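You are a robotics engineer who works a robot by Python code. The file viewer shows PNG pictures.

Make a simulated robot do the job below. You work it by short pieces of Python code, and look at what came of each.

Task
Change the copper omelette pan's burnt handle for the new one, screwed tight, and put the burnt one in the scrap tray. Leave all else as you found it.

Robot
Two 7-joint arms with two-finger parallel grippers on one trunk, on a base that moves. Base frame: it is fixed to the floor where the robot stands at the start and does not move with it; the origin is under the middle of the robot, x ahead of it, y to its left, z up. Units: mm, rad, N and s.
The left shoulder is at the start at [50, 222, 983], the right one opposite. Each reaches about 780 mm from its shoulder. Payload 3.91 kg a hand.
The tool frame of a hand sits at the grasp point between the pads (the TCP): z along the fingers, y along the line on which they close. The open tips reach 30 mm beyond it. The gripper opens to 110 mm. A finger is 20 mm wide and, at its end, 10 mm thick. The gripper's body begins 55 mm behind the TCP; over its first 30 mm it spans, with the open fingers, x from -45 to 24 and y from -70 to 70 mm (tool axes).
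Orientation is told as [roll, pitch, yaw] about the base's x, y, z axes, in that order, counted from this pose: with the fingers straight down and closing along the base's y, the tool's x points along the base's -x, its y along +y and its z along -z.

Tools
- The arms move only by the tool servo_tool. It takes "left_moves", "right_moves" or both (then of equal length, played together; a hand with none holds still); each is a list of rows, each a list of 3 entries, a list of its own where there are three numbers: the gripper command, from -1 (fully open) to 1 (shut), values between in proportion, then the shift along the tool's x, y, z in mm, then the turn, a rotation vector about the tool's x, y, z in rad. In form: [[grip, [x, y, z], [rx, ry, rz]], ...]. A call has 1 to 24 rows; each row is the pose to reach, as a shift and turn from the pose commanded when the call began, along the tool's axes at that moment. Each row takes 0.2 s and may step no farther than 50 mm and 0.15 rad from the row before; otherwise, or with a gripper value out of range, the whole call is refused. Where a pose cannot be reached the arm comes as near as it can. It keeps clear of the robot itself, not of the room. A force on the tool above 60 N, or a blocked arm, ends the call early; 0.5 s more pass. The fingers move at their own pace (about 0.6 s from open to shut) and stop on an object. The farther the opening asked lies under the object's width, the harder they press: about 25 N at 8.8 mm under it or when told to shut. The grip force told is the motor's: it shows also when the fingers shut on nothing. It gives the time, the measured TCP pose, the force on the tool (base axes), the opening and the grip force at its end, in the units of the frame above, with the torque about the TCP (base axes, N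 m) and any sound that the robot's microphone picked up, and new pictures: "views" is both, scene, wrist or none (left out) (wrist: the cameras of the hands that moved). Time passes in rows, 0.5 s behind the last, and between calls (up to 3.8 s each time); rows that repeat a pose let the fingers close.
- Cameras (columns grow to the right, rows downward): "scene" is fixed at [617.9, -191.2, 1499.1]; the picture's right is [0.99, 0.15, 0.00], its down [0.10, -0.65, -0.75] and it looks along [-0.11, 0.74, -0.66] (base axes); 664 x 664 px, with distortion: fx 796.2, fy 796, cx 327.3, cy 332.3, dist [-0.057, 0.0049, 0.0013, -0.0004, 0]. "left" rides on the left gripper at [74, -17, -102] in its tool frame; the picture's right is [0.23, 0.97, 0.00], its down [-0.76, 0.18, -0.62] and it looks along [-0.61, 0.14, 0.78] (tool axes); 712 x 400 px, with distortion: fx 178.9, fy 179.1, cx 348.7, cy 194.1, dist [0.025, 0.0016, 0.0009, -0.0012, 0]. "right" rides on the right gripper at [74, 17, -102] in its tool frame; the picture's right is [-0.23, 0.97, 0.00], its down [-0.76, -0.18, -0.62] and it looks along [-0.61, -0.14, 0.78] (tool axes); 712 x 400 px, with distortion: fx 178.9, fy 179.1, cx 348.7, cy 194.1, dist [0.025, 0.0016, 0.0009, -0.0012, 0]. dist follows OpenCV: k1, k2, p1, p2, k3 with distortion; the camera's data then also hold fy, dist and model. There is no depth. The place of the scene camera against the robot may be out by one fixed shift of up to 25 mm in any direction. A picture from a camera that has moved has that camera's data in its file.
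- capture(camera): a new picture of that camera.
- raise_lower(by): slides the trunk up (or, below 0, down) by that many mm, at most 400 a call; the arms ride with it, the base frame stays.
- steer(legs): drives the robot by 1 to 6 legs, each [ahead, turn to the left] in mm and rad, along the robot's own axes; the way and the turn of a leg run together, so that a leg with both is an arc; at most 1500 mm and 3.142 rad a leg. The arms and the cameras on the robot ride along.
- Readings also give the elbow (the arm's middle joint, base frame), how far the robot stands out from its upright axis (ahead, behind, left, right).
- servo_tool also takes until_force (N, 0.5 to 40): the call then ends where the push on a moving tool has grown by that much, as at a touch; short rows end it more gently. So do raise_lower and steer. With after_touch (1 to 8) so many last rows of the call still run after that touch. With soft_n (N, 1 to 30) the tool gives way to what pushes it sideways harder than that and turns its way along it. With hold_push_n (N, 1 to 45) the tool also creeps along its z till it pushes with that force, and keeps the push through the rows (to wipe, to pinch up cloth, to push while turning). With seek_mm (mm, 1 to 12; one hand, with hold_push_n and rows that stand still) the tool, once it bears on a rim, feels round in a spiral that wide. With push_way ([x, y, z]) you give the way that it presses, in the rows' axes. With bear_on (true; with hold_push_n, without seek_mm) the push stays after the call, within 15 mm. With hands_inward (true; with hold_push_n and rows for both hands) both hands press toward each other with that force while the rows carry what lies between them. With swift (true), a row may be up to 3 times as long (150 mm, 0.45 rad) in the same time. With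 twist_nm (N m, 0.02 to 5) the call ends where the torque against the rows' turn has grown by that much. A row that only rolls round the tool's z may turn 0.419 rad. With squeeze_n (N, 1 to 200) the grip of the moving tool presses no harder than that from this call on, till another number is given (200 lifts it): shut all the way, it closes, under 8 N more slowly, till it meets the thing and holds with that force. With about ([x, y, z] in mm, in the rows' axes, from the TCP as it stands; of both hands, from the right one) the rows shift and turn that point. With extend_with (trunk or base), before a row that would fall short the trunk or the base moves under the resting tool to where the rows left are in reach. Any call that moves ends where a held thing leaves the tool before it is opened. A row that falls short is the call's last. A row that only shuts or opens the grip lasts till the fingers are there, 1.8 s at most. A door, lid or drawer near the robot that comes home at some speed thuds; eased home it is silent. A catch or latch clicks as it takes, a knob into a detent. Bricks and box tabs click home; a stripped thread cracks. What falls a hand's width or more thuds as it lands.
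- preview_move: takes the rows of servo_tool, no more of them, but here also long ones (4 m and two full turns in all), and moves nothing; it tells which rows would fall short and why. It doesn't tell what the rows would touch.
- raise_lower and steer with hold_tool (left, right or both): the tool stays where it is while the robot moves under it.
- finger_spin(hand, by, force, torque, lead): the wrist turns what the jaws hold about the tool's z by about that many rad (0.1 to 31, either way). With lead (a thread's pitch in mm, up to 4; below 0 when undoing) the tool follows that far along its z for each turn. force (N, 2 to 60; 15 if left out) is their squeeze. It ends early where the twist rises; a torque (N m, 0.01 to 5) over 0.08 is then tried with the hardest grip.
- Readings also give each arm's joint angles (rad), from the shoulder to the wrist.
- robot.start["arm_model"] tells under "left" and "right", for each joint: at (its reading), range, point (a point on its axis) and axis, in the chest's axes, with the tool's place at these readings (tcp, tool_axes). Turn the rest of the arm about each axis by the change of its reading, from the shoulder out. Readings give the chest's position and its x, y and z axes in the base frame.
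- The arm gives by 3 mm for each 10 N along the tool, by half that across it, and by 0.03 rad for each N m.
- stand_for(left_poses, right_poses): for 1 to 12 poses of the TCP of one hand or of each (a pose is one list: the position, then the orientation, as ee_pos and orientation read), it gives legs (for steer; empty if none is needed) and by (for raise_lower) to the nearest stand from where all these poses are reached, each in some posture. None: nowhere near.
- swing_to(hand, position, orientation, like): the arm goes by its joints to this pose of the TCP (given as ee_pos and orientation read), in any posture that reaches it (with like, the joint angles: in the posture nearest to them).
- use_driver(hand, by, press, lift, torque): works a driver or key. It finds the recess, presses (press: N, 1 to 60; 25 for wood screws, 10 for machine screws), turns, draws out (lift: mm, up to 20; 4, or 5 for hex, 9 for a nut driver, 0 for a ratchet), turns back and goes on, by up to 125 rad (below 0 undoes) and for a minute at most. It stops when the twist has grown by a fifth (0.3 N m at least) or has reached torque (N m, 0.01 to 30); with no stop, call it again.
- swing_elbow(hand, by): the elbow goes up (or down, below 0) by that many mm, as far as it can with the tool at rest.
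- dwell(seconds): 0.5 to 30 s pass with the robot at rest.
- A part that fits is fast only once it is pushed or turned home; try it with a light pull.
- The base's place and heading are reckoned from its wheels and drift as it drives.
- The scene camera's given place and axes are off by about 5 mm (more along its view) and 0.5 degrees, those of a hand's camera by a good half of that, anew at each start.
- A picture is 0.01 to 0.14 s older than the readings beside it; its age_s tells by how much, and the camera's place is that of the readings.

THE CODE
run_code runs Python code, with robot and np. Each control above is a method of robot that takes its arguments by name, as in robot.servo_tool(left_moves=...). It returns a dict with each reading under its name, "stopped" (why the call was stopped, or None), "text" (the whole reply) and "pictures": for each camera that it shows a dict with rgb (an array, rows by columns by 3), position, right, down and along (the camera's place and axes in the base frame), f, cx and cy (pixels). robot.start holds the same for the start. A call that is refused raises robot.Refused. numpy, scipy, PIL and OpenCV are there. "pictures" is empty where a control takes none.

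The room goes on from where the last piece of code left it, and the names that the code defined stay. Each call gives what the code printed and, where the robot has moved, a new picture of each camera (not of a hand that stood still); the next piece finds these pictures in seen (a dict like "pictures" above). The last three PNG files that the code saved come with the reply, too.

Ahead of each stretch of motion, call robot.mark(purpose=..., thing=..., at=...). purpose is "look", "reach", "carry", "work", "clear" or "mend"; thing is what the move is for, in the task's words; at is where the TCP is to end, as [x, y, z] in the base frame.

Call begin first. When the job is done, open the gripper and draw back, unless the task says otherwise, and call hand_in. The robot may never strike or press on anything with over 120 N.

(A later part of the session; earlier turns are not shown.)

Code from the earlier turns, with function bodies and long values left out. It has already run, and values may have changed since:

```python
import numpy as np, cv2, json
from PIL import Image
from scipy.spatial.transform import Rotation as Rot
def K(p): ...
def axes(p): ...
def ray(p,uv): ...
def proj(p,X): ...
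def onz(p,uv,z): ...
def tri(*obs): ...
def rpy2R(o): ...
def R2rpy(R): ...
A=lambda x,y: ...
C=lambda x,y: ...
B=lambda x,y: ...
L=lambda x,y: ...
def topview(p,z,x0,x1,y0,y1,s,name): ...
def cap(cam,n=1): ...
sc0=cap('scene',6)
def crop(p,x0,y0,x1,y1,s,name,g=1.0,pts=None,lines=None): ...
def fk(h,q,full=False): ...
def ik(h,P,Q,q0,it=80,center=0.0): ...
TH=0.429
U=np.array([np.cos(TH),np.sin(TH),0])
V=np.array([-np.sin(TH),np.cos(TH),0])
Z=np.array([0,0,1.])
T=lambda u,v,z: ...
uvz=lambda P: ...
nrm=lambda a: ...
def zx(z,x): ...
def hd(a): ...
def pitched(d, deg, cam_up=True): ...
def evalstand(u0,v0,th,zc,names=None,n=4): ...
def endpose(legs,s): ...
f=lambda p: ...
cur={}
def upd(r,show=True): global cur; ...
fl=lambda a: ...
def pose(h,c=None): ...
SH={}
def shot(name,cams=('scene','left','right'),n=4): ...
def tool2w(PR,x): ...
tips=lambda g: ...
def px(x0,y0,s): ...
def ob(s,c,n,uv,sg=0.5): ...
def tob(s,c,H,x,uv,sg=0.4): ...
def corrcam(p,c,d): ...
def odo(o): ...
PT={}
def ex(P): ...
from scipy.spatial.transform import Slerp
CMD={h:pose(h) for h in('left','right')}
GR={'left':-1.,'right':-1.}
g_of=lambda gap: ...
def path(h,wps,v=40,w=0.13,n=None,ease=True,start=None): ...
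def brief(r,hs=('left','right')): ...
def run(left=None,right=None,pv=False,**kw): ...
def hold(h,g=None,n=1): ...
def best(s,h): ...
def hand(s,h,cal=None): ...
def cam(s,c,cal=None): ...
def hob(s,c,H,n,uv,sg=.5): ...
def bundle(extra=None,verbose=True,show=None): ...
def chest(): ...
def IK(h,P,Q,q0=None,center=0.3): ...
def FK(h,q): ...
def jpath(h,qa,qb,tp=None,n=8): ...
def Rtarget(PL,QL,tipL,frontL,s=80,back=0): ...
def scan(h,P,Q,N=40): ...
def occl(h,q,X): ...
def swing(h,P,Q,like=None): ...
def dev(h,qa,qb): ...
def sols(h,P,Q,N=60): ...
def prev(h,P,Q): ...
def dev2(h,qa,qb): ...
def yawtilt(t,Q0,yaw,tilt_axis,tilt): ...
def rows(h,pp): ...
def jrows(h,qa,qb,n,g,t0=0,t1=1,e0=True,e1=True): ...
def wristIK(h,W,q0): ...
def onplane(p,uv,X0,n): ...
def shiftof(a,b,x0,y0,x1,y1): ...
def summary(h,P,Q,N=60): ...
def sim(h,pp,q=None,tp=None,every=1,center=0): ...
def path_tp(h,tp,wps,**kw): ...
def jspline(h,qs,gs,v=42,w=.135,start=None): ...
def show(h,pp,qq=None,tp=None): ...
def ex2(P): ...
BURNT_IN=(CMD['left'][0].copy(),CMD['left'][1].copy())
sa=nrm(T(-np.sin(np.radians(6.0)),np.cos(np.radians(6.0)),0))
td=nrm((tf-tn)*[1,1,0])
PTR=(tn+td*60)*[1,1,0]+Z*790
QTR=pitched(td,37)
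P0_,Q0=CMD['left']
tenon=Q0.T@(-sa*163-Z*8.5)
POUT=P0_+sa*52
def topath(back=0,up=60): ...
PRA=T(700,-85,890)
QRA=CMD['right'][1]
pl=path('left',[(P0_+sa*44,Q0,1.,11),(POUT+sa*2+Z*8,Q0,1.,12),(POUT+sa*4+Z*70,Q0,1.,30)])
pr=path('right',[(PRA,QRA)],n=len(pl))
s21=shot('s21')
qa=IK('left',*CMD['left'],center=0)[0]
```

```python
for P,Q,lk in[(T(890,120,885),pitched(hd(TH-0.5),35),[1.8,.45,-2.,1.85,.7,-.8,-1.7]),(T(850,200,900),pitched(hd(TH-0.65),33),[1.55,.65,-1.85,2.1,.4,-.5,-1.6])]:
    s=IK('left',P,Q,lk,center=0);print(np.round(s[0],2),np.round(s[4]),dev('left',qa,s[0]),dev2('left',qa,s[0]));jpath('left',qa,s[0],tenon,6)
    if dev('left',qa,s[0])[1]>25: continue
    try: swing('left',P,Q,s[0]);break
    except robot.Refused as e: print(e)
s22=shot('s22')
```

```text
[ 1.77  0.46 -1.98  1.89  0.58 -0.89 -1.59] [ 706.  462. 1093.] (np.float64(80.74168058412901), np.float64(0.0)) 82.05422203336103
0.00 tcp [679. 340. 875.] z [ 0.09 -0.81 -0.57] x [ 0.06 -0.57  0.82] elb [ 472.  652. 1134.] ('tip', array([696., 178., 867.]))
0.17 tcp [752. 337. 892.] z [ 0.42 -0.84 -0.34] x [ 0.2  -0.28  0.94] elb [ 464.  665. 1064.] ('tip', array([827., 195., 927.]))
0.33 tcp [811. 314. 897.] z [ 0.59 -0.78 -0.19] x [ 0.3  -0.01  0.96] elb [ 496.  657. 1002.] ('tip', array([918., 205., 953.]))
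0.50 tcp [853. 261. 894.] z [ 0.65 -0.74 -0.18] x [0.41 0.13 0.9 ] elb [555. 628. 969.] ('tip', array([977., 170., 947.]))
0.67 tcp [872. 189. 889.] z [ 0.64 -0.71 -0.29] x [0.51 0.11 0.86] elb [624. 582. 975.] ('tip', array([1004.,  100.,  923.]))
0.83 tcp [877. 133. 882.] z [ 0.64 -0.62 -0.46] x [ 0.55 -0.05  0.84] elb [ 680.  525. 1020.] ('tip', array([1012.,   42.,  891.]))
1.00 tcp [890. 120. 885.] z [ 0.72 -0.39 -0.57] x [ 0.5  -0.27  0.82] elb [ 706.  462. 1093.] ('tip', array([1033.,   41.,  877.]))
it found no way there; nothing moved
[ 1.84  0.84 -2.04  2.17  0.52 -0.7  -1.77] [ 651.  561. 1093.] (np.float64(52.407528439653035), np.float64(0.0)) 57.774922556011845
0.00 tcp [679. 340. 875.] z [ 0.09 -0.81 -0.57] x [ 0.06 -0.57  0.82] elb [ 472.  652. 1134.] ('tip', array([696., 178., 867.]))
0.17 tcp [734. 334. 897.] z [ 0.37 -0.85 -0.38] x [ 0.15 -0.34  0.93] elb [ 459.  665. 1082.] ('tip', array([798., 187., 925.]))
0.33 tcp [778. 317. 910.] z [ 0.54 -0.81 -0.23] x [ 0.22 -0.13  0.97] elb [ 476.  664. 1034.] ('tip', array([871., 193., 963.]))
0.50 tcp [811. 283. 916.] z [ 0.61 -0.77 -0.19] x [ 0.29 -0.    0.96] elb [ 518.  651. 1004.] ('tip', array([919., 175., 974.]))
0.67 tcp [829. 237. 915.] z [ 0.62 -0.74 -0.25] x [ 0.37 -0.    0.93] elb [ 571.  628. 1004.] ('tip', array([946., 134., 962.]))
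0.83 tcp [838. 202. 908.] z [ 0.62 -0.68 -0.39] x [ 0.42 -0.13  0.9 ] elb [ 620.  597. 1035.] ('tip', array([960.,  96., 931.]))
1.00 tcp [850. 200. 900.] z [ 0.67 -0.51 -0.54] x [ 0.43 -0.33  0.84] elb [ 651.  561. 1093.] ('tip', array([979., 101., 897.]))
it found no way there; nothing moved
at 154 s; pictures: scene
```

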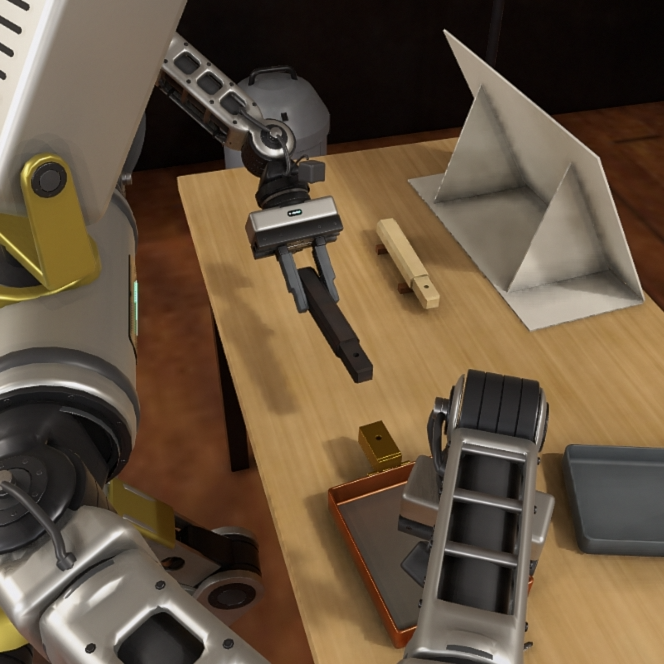

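```python
r=upd(robot.swing_elbow(hand='left',by=-140),False);brief(r,['left'])
pl=path('left',[(T(790,275,890),pitched(hd(TH-0.85),35),1.),(T(910,80,868),pitched(hd(TH-0.42),36),1.),(PTR+Z*42,QTR,1.)])
run(left=pl,pv=True);sim('left',pl,tp=tenon)
```

```text
t 157.5 stopped None
left uvz [680.376 341.429 874.6  ] err [ 0.509  2.214 -0.9  ] [ 0.002 -0.001 -0.004] F(uvz) [-0.678  0.2   -1.1  ] Tq [ 0.014 -0.017  0.03 ] gap 29.1 24.7 
   q [1.649, 1.693, -1.866, 2.313, -0.866, 0.815, -1.155] elbow [ 439.  668. 1031.]
  >> left hand out of reach, approached as far as the arm can: row 1
14 every row is in reach
0 [691. 334. 879.] [ 1.65  1.67 -1.85  2.33 -0.92  0.75 -1.03] err 0 elb [ 443.  669. 1030.] [720. 173. 870.]
1 [714. 322. 883.] [ 1.65  1.61 -1.83  2.34 -1.07  0.63 -0.79] err 0 elb [ 459.  667. 1031.] [762. 166. 875.]
2 [737. 309. 887.] [ 1.65  1.54 -1.82  2.36 -1.33  0.53 -0.44] err 0 elb [ 481.  664. 1033.] [805. 161. 878.]
3 [760. 294. 889.] [ 1.66  1.44 -1.82  2.36 -1.69  0.49  0.02] err 0 elb [ 509.  657. 1036.] [847. 156. 881.]
4 [785. 278. 890.] [ 1.64  1.33 -1.8   2.35 -2.06  0.53  0.48] err 0 elb [ 542.  646. 1038.] [888. 153. 881.]
5 [809. 259. 890.] [ 1.61  1.19 -1.77  2.3  -2.26  0.61  0.75] err 0 elb [ 577.  628. 1037.] [923. 142. 881.]
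6 [831. 230. 888.] [ 1.58  1.04 -1.73  2.23 -2.39  0.72  0.95] err 0 elb [ 616.  600. 1034.] [953. 122. 878.]
7 [852. 194. 884.] [ 1.54  0.86 -1.69  2.14 -2.48  0.84  1.1 ] err 0 elb [ 653.  564. 1028.] [982.  96. 874.]
8 [872. 156. 880.] [ 1.52  0.68 -1.67  2.02 -2.53  0.95  1.2 ] err 0 elb [ 683.  520. 1022.] [1008.   67.  870.]
9 [891. 117. 875.] [ 1.5   0.51 -1.66  1.87 -2.56  1.03  1.27] err 0 elb [ 705.  473. 1015.] [1033.   39.  864.]
10 [909.  81. 868.] [ 1.48  0.35 -1.65  1.71 -2.57  1.08  1.32] err 0 elb [ 717.  427. 1010.] [1057.   14.  857.]
11 [927.  49. 857.] [ 1.46  0.21 -1.65  1.52 -2.57  1.08  1.32] err 0 elb [ 721.  386. 1003.] [1078.  -13.  845.]
12 [944.  17. 840.] [ 1.43  0.06 -1.66  1.31 -2.58  1.05  1.32] err 0 elb [719. 342. 993.] [1096.  -39.  826.]
13 [950.   4. 832.] [ 1.42 -0.   -1.66  1.21 -2.58  1.03  1.32] err 0 elb [716. 324. 988.] [1104.  -49.  818.]
at 157 s; pictures: scene
```

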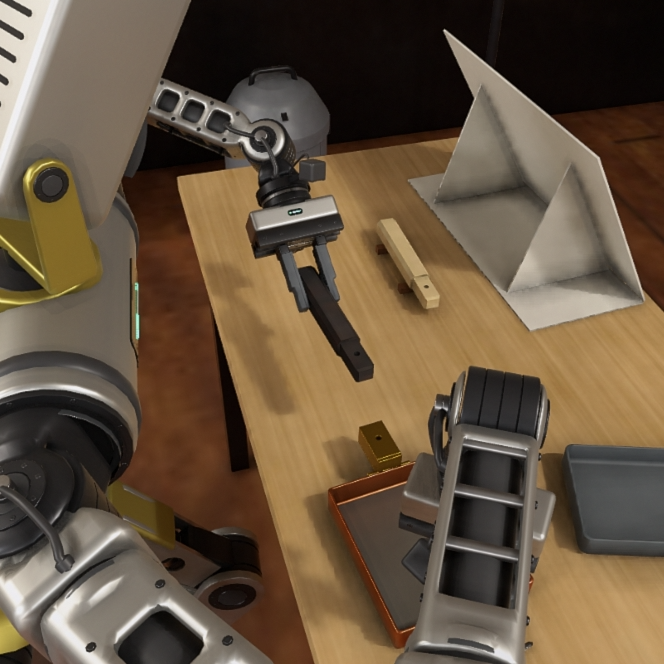

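```python
robot.mark(purpose='carry',thing='burnt handle',at=fl(PTR))
run(left=pl)
s22=shot('s22')
crop(s22['scene'],480,330,664,580,4,'a.png',0.7)
```

```text
t 160.7 stopped None
left uvz [948.611   2.765 833.4  ] err [-0.677 -1.697  1.4  ] [-0.003 -0.004 -0.008] F(uvz) [-0.008  0.223 -1.   ] Tq [ 0.012  0.05  -0.01 ] gap 29.1 24.9 
   q [1.407, 0.003, -1.644, 1.225, -2.592, 1.035, 1.307] elbow [716. 327. 984.]
  >> left joints allow a turn about the tool's z of: [4.887, -1.92]
at 161 s; pictures: scene, left, a.png
```

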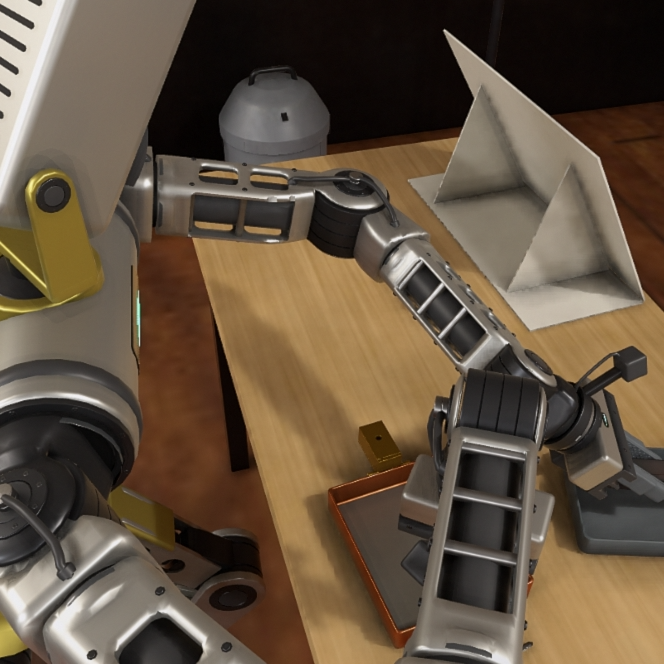

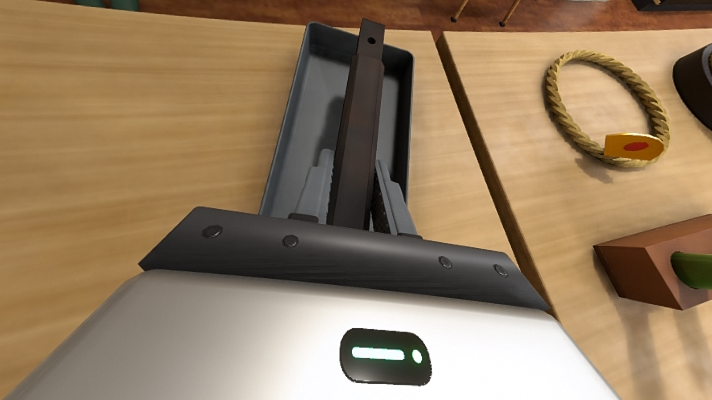

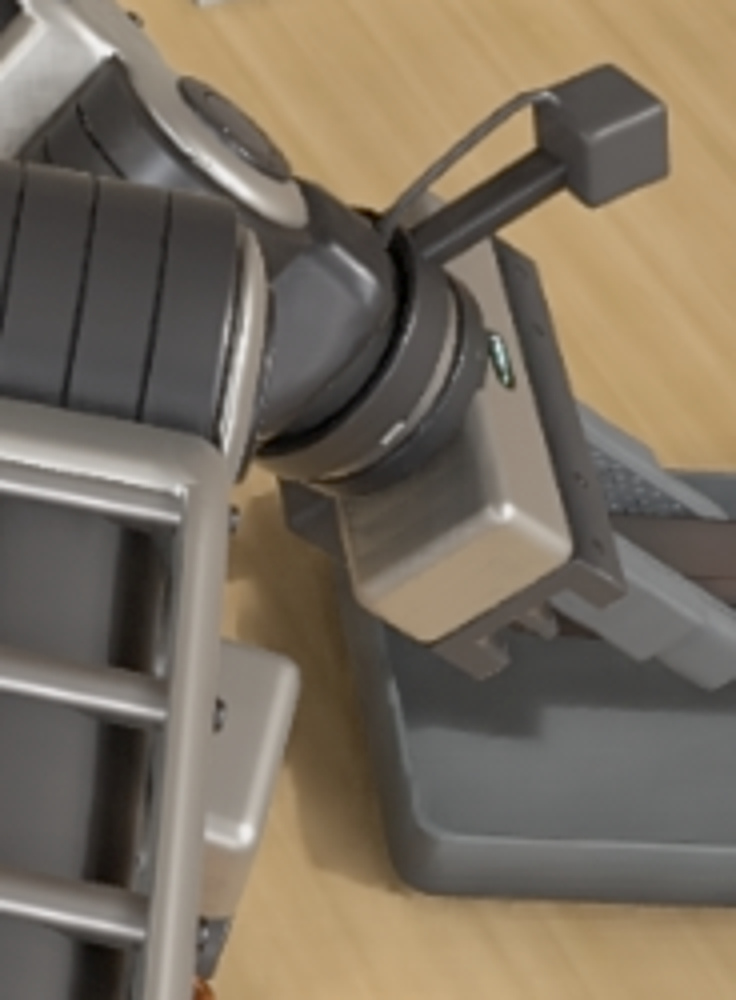

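```python
cL=cam('s22','left');print([np.round(uvz(onz(cL,uv,789))) for uv in[(309,22),(412,53),(259,212)]])
P1=PTR*[1,1,0]-td*1
pp=[(P1+Z*z,QTR,1.) for z in(822,810,801,796,793,790.5,788,786)]
r=run(left=pp,until_force=3)
s23=shot('s23')
crop(s23['scene'],520,380,664,580,5,'a.png',0.7)
```

```text
[array([1152.,    1.,  789.]), array([1114., -116.,  789.]), array([951.,  71., 789.])]
t 163.6 stopped stopped in row 8 (left hand): the force on the tool changed by as much as was asked; the commanded pose now lies on the row's line, as far along as the tool got
left uvz [947.982   2.832 789.9  ] err [-0.282 -1.795  3.9  ] [-0.002 -0.005 -0.011] F(uvz) [-0.743  0.78   0.9  ] Tq [0.022 0.001 0.02 ] gap 29.1 25.4 
   q [1.328, -0.016, -1.677, 1.166, -2.672, 0.977, 1.347] elbow [712. 320. 963.]
  >> left joints allow a turn about the tool's z of: [4.887, -1.745]
  >> stopped in row 8 (left hand): the force on the tool changed by as much as was asked; the commanded pose now lies on the row's line, as far along as the tool got
at 164 s; pictures: scene, left, a.png
```

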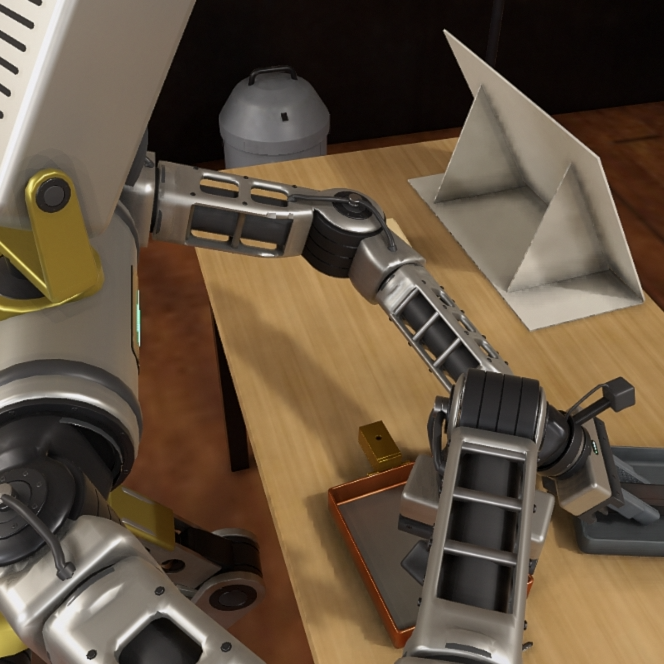

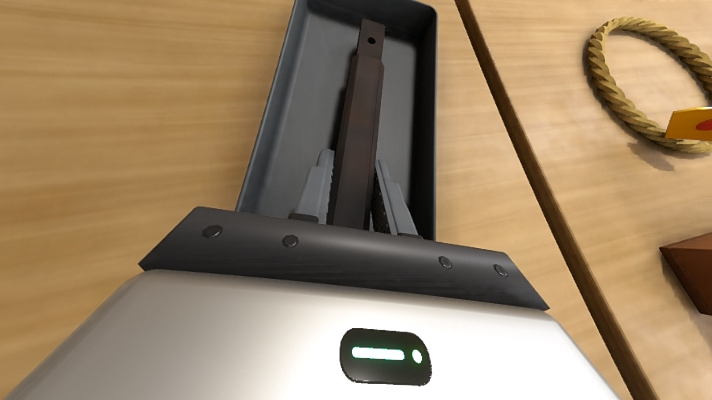

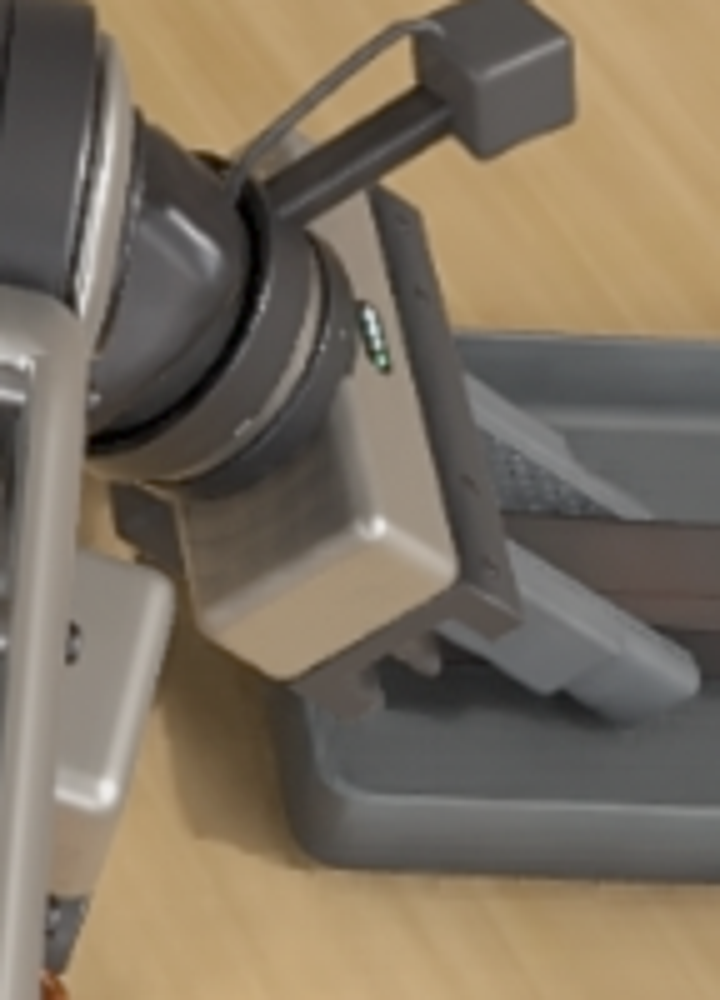

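```python
CMD['left']=(hand('s23','left')[0]+Z*.5,QTR)
na=nrm(T(-np.sin(np.radians(.7)),np.cos(np.radians(.7)),0))
PN=(PT['nhole']+na*(22.6+114.5))*[1,1,0]+Z*792.6;QN=pitched(-na,35);print(uvz(PN))
P0_=CMD['left'][0]
robot.mark(purpose='clear',thing='burnt handle',at=fl(P0_+Z*55))
GR['left']=g_of(54)
pl=[(P0_+Z*.8,QTR,g_of(54))]+path('left',[(P0_+Z*52-td*4,QTR,g_of(56),24),(T(885,170,880),pitched(hd(TH-0.7),35),g_of(60)),(T(858,420,865),pitched(hd(TH-1.35),35)),(PN+Z*36+na*4,QN,g_of(60))],v=44)
print(len(pl));run(left=pl,pv=True);sim('left',pl,every=2)
```

```text
[856.621 529.863 792.6  ]
17
17 every row is in reach
0 [949.   3. 792.] [ 1.33 -0.02 -1.68  1.16 -2.67  0.99  1.35] err 0 elb [712. 319. 962.] 
2 [946.   4. 831.] [ 1.4   0.   -1.64  1.23 -2.6   1.06  1.31] err 0 elb [717. 326. 983.] 
4 [931.  34. 860.] [ 1.45  0.18 -1.62  1.48 -2.55  1.03  1.24] err 0 elb [723. 379. 998.] 
6 [896. 132. 878.] [ 1.49  0.61 -1.63  1.88 -2.47  0.87  1.09] err 0 elb [ 695.  501. 1013.] 
8 [875. 219. 879.] [ 1.59  0.96 -1.76  2.01 -2.15  0.54  0.64] err 0 elb [ 635.  585. 1035.] 
10 [865. 306. 875.] [ 1.64  1.2  -1.83  1.91 -1.14  0.49 -0.57] err 0 elb [ 576.  630. 1038.] 
12 [859. 393. 868.] [ 1.49  1.31 -1.66  1.65 -0.7   0.89 -1.25] err 0 elb [ 549.  644. 1025.] 
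14 [856. 477. 851.] [ 1.43  1.28 -1.64  1.29 -0.56  1.27 -1.62] err 0 elb [ 555.  640. 1019.] 
16 [857. 534. 829.] [ 1.38  1.17 -1.65  0.93 -0.53  1.55 -1.86] err 0 elb [ 582.  625. 1007.]
at 164 s; pictures: scene
```

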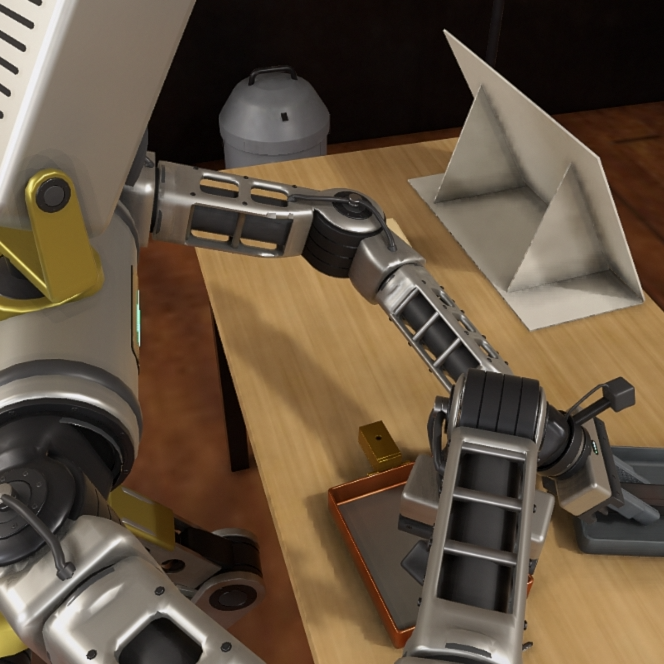

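```python
X,e=tri((cam('s13','scene'),(444.5,30)),(cam('s13','right'),(63,30)));print('sign top',uvz(X),e)
print('sign base',uvz(onz(cam('s13','scene'),(532,330),760)),uvz(onz(cam('s13','scene'),(408,180),760)))
if uvz(X)[0]>950:
    run(left=pl[:3]) if False else None
    robot.mark(purpose='reach',thing='new handle',at=fl(PN))
    run(left=pl)
    s24=shot('s24')
    crop(s24['left'],290,10,430,240,4,'a.png',0.9)
```

```text
sign top [ 997.448  721.437 1021.319] [0.075 0.075]
sign base [983.518 300.504 760.   ] [954.377 717.456 760.   ]
Traceback (most recent call last):
  File "code72", line 7, in <module>
    run(left=pl)
    ~~~^^^^^^^^^
  File "code13", line 34, in run
    r=upd(robot.servo_tool(**{h+'_moves':rows(h,p) for h,p in pp.items()},**kw),False)
          ~~~~~~~~~~~~~~~~^^^^^^^^^^^^^^^^^^^^^^^^^^^^^^^^^^^^^^^^^^^^^^^^^^^^^
Refused: row 6 steps farther than a row can; nothing moved
at 164 s; pictures: scene
```

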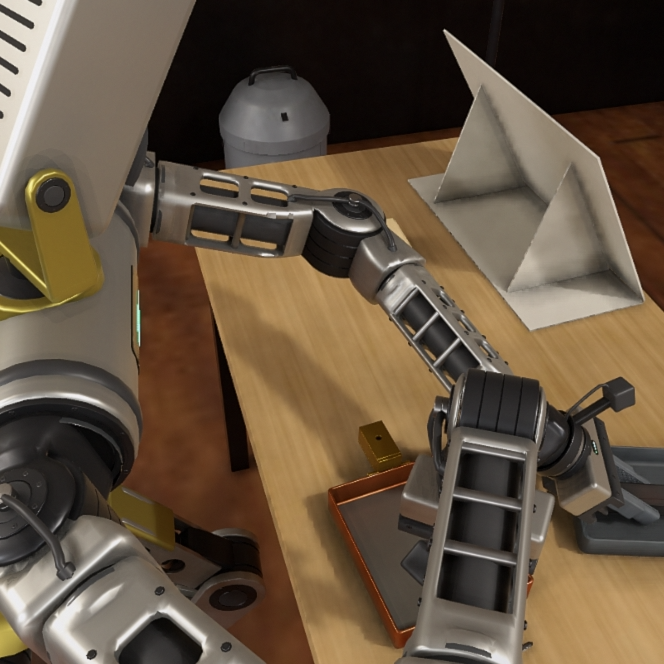

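```python
robot.mark(purpose='clear',thing='burnt handle',at=fl(P0_+Z*55))
run(left=[(P0_+Z*.8,QTR,g_of(54))],views='none')
pl=path('left',[(P0_+Z*52-td*4,QTR,g_of(56),24),(T(885,170,880),pitched(hd(TH-0.7),35),g_of(60)),(T(858,420,865),pitched(hd(TH-1.35),35)),(PN+Z*36+na*4,QN,g_of(60))],v=38)
robot.mark(purpose='reach',thing='new handle',at=fl(PN))
run(left=pl)
s24=shot('s24')
crop(s24['left'],300,10,420,130,8,'a.png',1.3)
```

```text
t 164.2 stopped None
left uvz [947.221   2.851 790.6  ] err [-1.022 -0.871 -1.131] [-0.002 -0.005 -0.011] F(uvz) [ 0.421 -0.522  0.1  ] Tq [-0.037  0.039  0.   ] gap 54.2 0.1 
   q [1.33, -0.016, -1.677, 1.168, -2.67, 0.981, 1.346] elbow [712. 318. 958.]
  >> left joints allow a turn about the tool's z of: [4.887, -1.745]
t 168.3 stopped None
left uvz [857.109 535.721 825.7  ] err [-0.285  1.913 -2.9  ] [ 0.001 -0.006 -0.002] F(uvz) [ 1.026  0.08  -0.4  ] Tq [ 0.005 -0.013  0.02 ] gap 59.3 0.0 
   q [1.279, 1.162, -1.494, 0.906, -0.599, 1.573, -1.848] elbow [ 581.  622. 1002.]
  >> left joints allow a turn about the tool's z of: [1.222, -5.061]
at 168 s; pictures: scene, left, a.png
```

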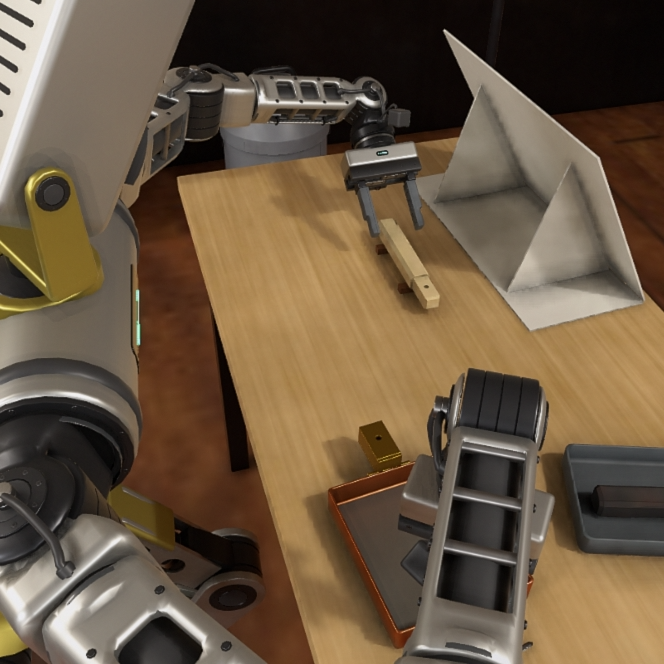

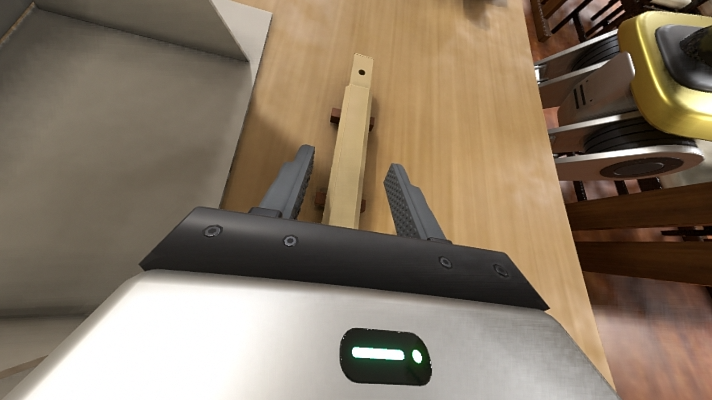

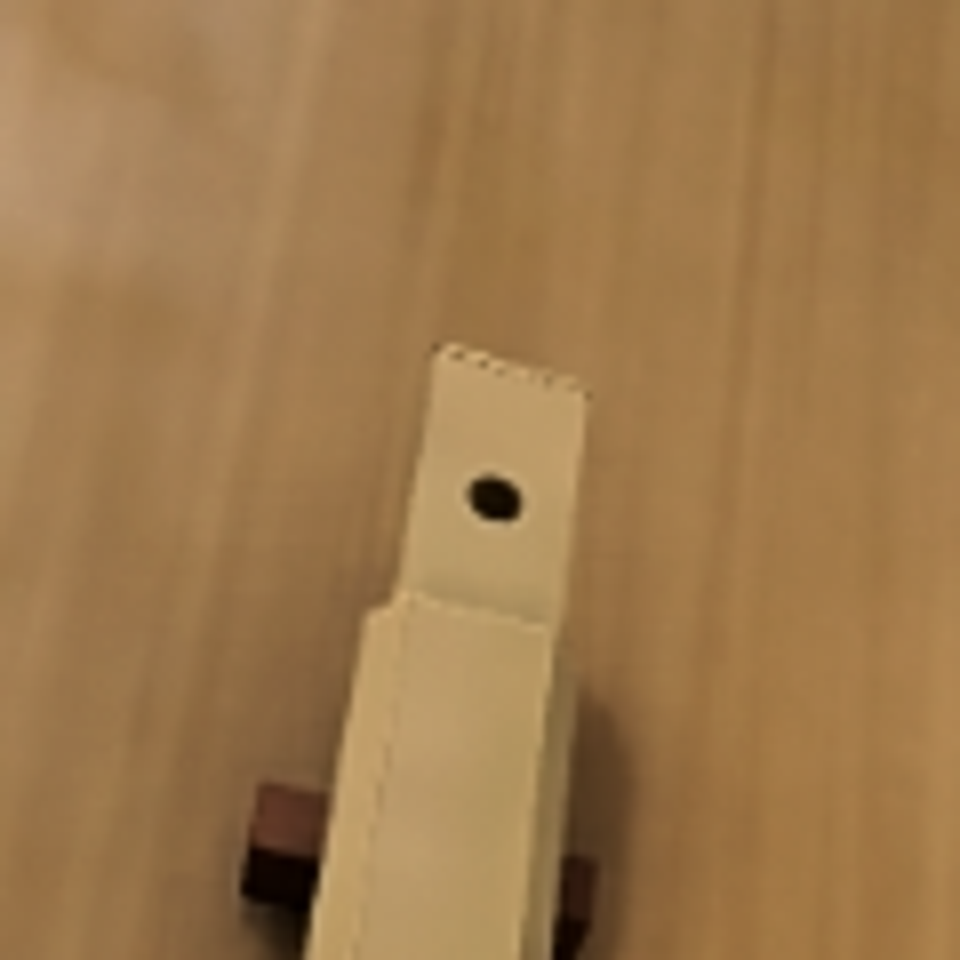

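```python
a=px(300,10,8)
ob('s24','left','nhole',a(495,499),.3);ob('s24','left','nsR',a(412,594),.5);ob('s24','left','nsL',a(553,626),.5)
ob('s21','left','nhole',(123,214.3),.5)
ob('s21','left','rNR',px(310,0,8)(7,293),.4);ob('s21','left','rNL',px(310,0,8)(777,526),.4)
bundle(ex2,show=['nhole','nsL','nsR','nbL','nbR','screw','sBL','sBR'])
Bp,BR=hand('s16','left');print('burnt grip',uvz(Bp),Rot.from_matrix(BR@BURNT_IN[1].T).as_rotvec())
c=cam('s21','left');Lp,LR=hand('s21','left');o,d=ray(c,px(310,0,8)(492,318));ot=LR.T@(o-Lp);dt=LR.T@d
ow,dw=Bp+BR@ot,BR@dt
for z in(805.5,806.3,807): print('burnt hole',uvz(ow+dw*(z-ow[2])/dw[2]))
for nm,uv in dict(tipR=(420,142),tipL=(602,196),shR=(392,428),shL=(566,470)).items():
    o,d=ray(c,px(310,0,8)(*uv));dw=BR@LR.T@d;z=806.3 if 'tip' in nm else 808.8;print(nm,uvz(ow+dw*(z-ow[2])/dw[2]))
c=cam('s24','left');Lp,LR=hand('s24','left');print(uvz(Lp),uvz(CMD['left'][0]))
crop(s24['left'],300,130,400,235,9,'a.png',1.3)
```

```text
{'scene': array([-7.76 , 22.147, -5.402, -0.016, -0.005,  0.001]), 'left': array([-1.609, -0.342,  8.078, -0.001, -0.004,  0.004]), 'right': array([ 1.01 ,  1.305,  1.388, -0.001, -0.001, -0.001]), 'fz': array([-0.617, -0.563])}
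rms 0.7313608520853814
  big ('s1', 'right', 'sFR') [-1.043 -0.42 ]
  big ('s1', 'right', 'rFR') [0.082 1.367]
  big ('s1', 'scene', 'L', array([  0., -63.,  29.])) [-0.33  -1.753]
  big ('s9', 'scene', 'R', array([-10. ,  16.5,  30. ])) [-1.75   0.573]
  big ('s16', 'right', 'R', array([10. , 15.4, 30. ])) [-1.233 -0.25 ]
nbL [847.095 561.527 797.124] +- [0.8 0.7 0.9]
nbR [866.268 561.457 797.424] +- [0.9 0.7 0.9]
nhole [858.776 393.065 792.346] +- [0.4 0.4 0.6]
nsL [849.026 415.634 795.85 ] +- [0.5 0.6 0.7]
nsR [868.606 415.37  795.231] +- [0.6 0.6 0.7]
sBL [684.551 156.421 809.084] +- [0.4 0.4 0.6]
sBR [712.678 159.664 809.261] +- [0.4 0.4 0.6]
screw [700.715 135.024 813.073] +- [0.4 0.4 0.6]
burnt grip [686.332 272.229 804.927] [-0.001 -0.002 -0.004]
burnt hole [700.705 135.592 805.5  ]
burnt hole [700.696 136.878 806.3  ]
burnt hole [700.687 138.004 807.   ]
tipR [713.552 115.575 806.3  ]
tipL [692.497 112.525 806.3  ]
shR [707.342 160.673 808.8  ]
shL [689.148 157.526 808.8  ]
[857.195 535.756 826.518] [856.572 533.863 828.6  ]
at 168 s; pictures: a.png
```

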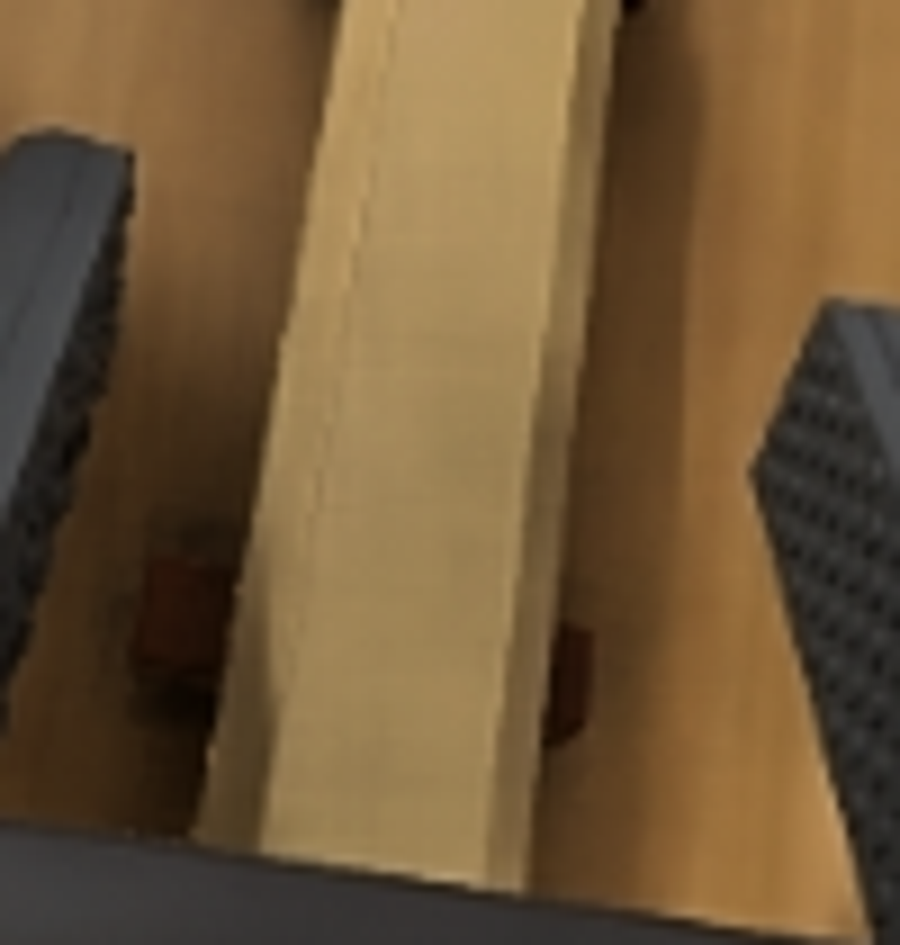

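```python
a=px(300,130,9)
e=[onz(c,a(*q),795.7) for q in[(262,848),(487,885),(397,3),(580,40)]];print([uvz(x) for x in e])
m1=(e[0]+e[1])/2;na=nrm((m1-PT['nhole'])*[1,1,0]);print(np.degrees(np.arctan2(-na@U,na@V)))
PN=(PT['nhole']+na*137.6)*[1,1,0]+Z*792.3;QN=pitched(-na,35);print(uvz(PN))
err=Lp-CMD['left'][0];er=Rot.from_matrix(LR@CMD['left'][1].T).as_rotvec();print(err,er)
Pc=PN-err*.7;Qc=Rot.from_rotvec(-(er-np.array([-.001,-.002,-.004]))*.7).as_matrix()@QN
pl=path('left',[(Pc,Qc,g_of(46))],v=11)
r=run(left=pl,until_force=4)
s25=shot('s25',('left','scene'))
Image.fromarray(np.hstack([crop(SH[k]['left'],310,5,410,235,5,None,g) for k,g in(('s21',.6),('s25',1.2))])).save('a.png')
```

```text
[array([866.585, 557.861, 795.7  ]), array([846.437, 557.927, 795.7  ]), array([867.451, 470.847, 795.7  ]), array([848.039, 470.147, 795.7  ])]
0.7872717641043322
[856.885 530.652 792.3  ]
[-0.22   1.981 -2.082] [-0.    -0.005 -0.002]
t 171.0 stopped None
left uvz [858.685 530.272 791.6  ] err [ 1.64   1.789 -2.158] [-0.003 -0.001 -0.003] F(uvz) [ 0.231 -0.216 -0.4  ] Tq [0. 0. 0.] gap 46.4 0.1 
   q [1.232, 1.11, -1.55, 0.848, -0.555, 1.534, -1.923] elbow [591. 616. 986.]
  >> left joints allow a turn about the tool's z of: [1.047, -5.061]
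at 171 s; pictures: scene, left, a.png
```

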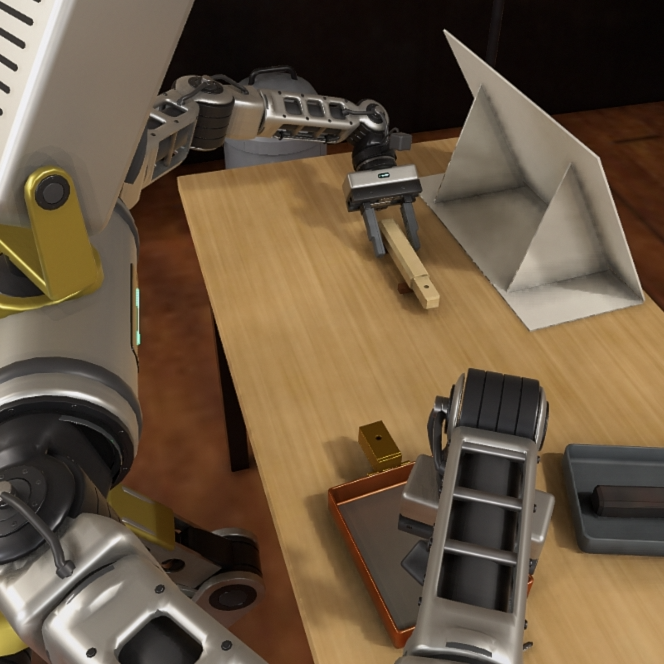

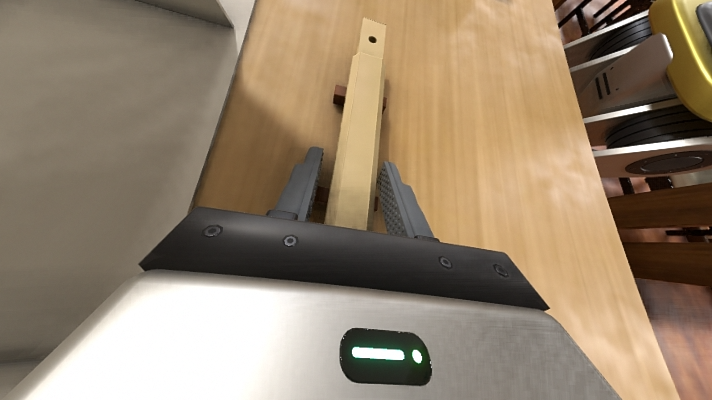

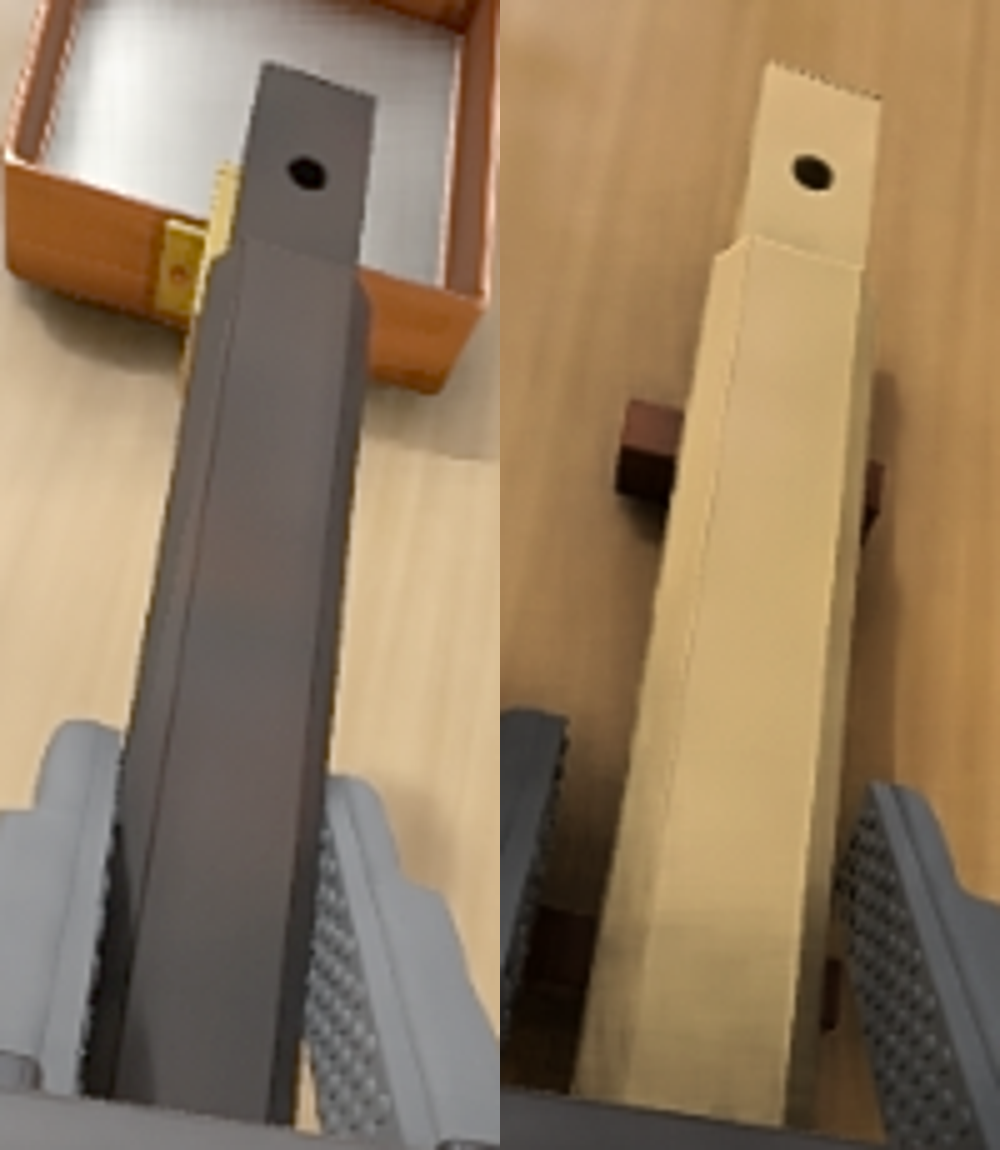

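```python
Pc,Qc=CMD['left'];Pc=Pc-U*.9
run(left=[(Pc,Qc,g_of(33)),(Pc,Qc,1.),(Pc,Qc,1.)],squeeze_n=200)
s26=shot('s26',('left',))
PIN,QIN=BURNT_IN
PPRE=PIN+sa*58
pl=path('left',[(Pc+Z*32,Qc,1.,13),((Pc+PPRE)/2+Z*42+sa*12,Slerp([0,1],Rot.from_matrix([Qc,QIN]))(.55).as_matrix(),1.,36),(PPRE+sa*10+Z*8,QIN,1.,32),(PPRE,QIN,1.,10)])
for p in pl: print(np.round(uvz(p[0])),np.round(uvz(p[0]+p[1]@tenon)))
run(left=pl,pv=True)
print(cur['right_gripper_force'],cur['right_finger_gap'])
```

```text
t 172.0 stopped None
left uvz [856.985 528.96  790.7  ] err [ 1.459  0.264 -3.058] [-0.002 -0.002 -0.001] F(uvz) [ 0.273 -0.125  0.1  ] Tq [ 0.009 -0.004  0.02 ] gap 29.4 24.6 
   q [1.23, 1.115, -1.55, 0.853, -0.555, 1.531, -1.923] elbow [590. 614. 985.]
  >> left joints allow a turn about the tool's z of: [1.047, -5.061]
[856. 529. 802.] [857. 366. 794.]
[856. 529. 816.] [857. 366. 808.]
[856. 529. 826.] [857. 366. 817.]
[843. 518. 832.] [847. 355. 824.]
[815. 490. 838.] [821. 328. 829.]
[783. 459. 841.] [791. 296. 832.]
[758. 432. 841.] [769. 270. 833.]
[734. 405. 837.] [746. 243. 829.]
[709. 378. 830.] [723. 216. 821.]
[690. 355. 821.] [705. 193. 813.]
[679. 340. 814.] [696. 178. 805.]
[678. 332. 808.] [695. 170. 799.]
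[680. 330. 806.] [697. 168. 797.]
13 every row is in reach
14.5 10.2
at 172 s; pictures: scene, left
```

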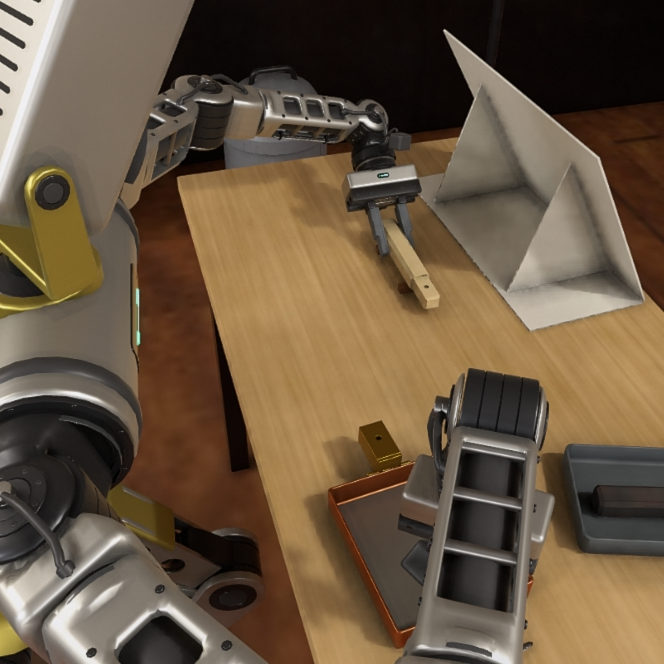

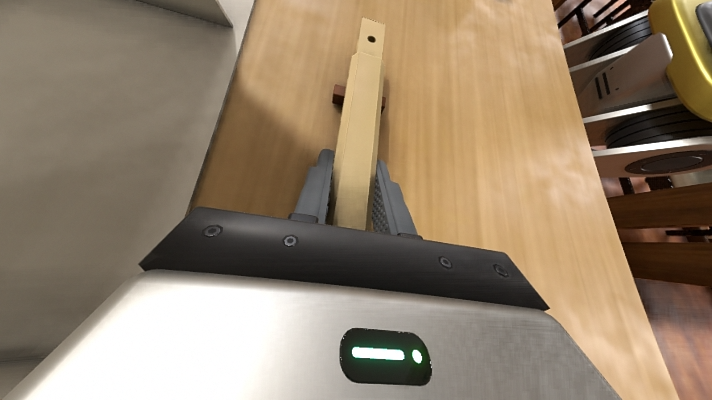

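```python
robot.mark(purpose='carry',thing='new handle',at=fl(PIN))
run(left=pl)
s27=shot('s27')
Image.fromarray(np.hstack([crop(SH[k]['left'],335,0,415,80,8,None,g) for k,g in(('s21',.6),('s27',1.0))])).save('a.png')
crop(s27['scene'],335,380,415,475,11,'b.png',0.7)
Lp,LR=hand('s27','left');print(uvz(Lp),Rot.from_matrix(LR@BR.T).as_rotvec(),uvz(Lp-Bp-sa*58))
```

```text
t 175.1 stopped None
left uvz [682.145 330.393 804.4  ] err [ 1.621  1.523 -1.1  ] [-0.001 -0.004  0.   ] F(uvz) [ 0.099 -0.265 -1.1  ] Tq [ 0.031 -0.003 -0.01 ] gap 29.4 24.8 
   q [1.084, 1.571, -1.59, 2.238, -0.843, 0.597, -1.374] elbow [ 472.  666. 1028.]
  >> left joints allow a turn about the tool's z of: [1.571, -4.363]
[682.517 330.474 803.922] [-0.001 -0.002  0.004] [ 2.248  0.563 -1.005]
at 175 s; pictures: scene, left, a.png, b.png
```

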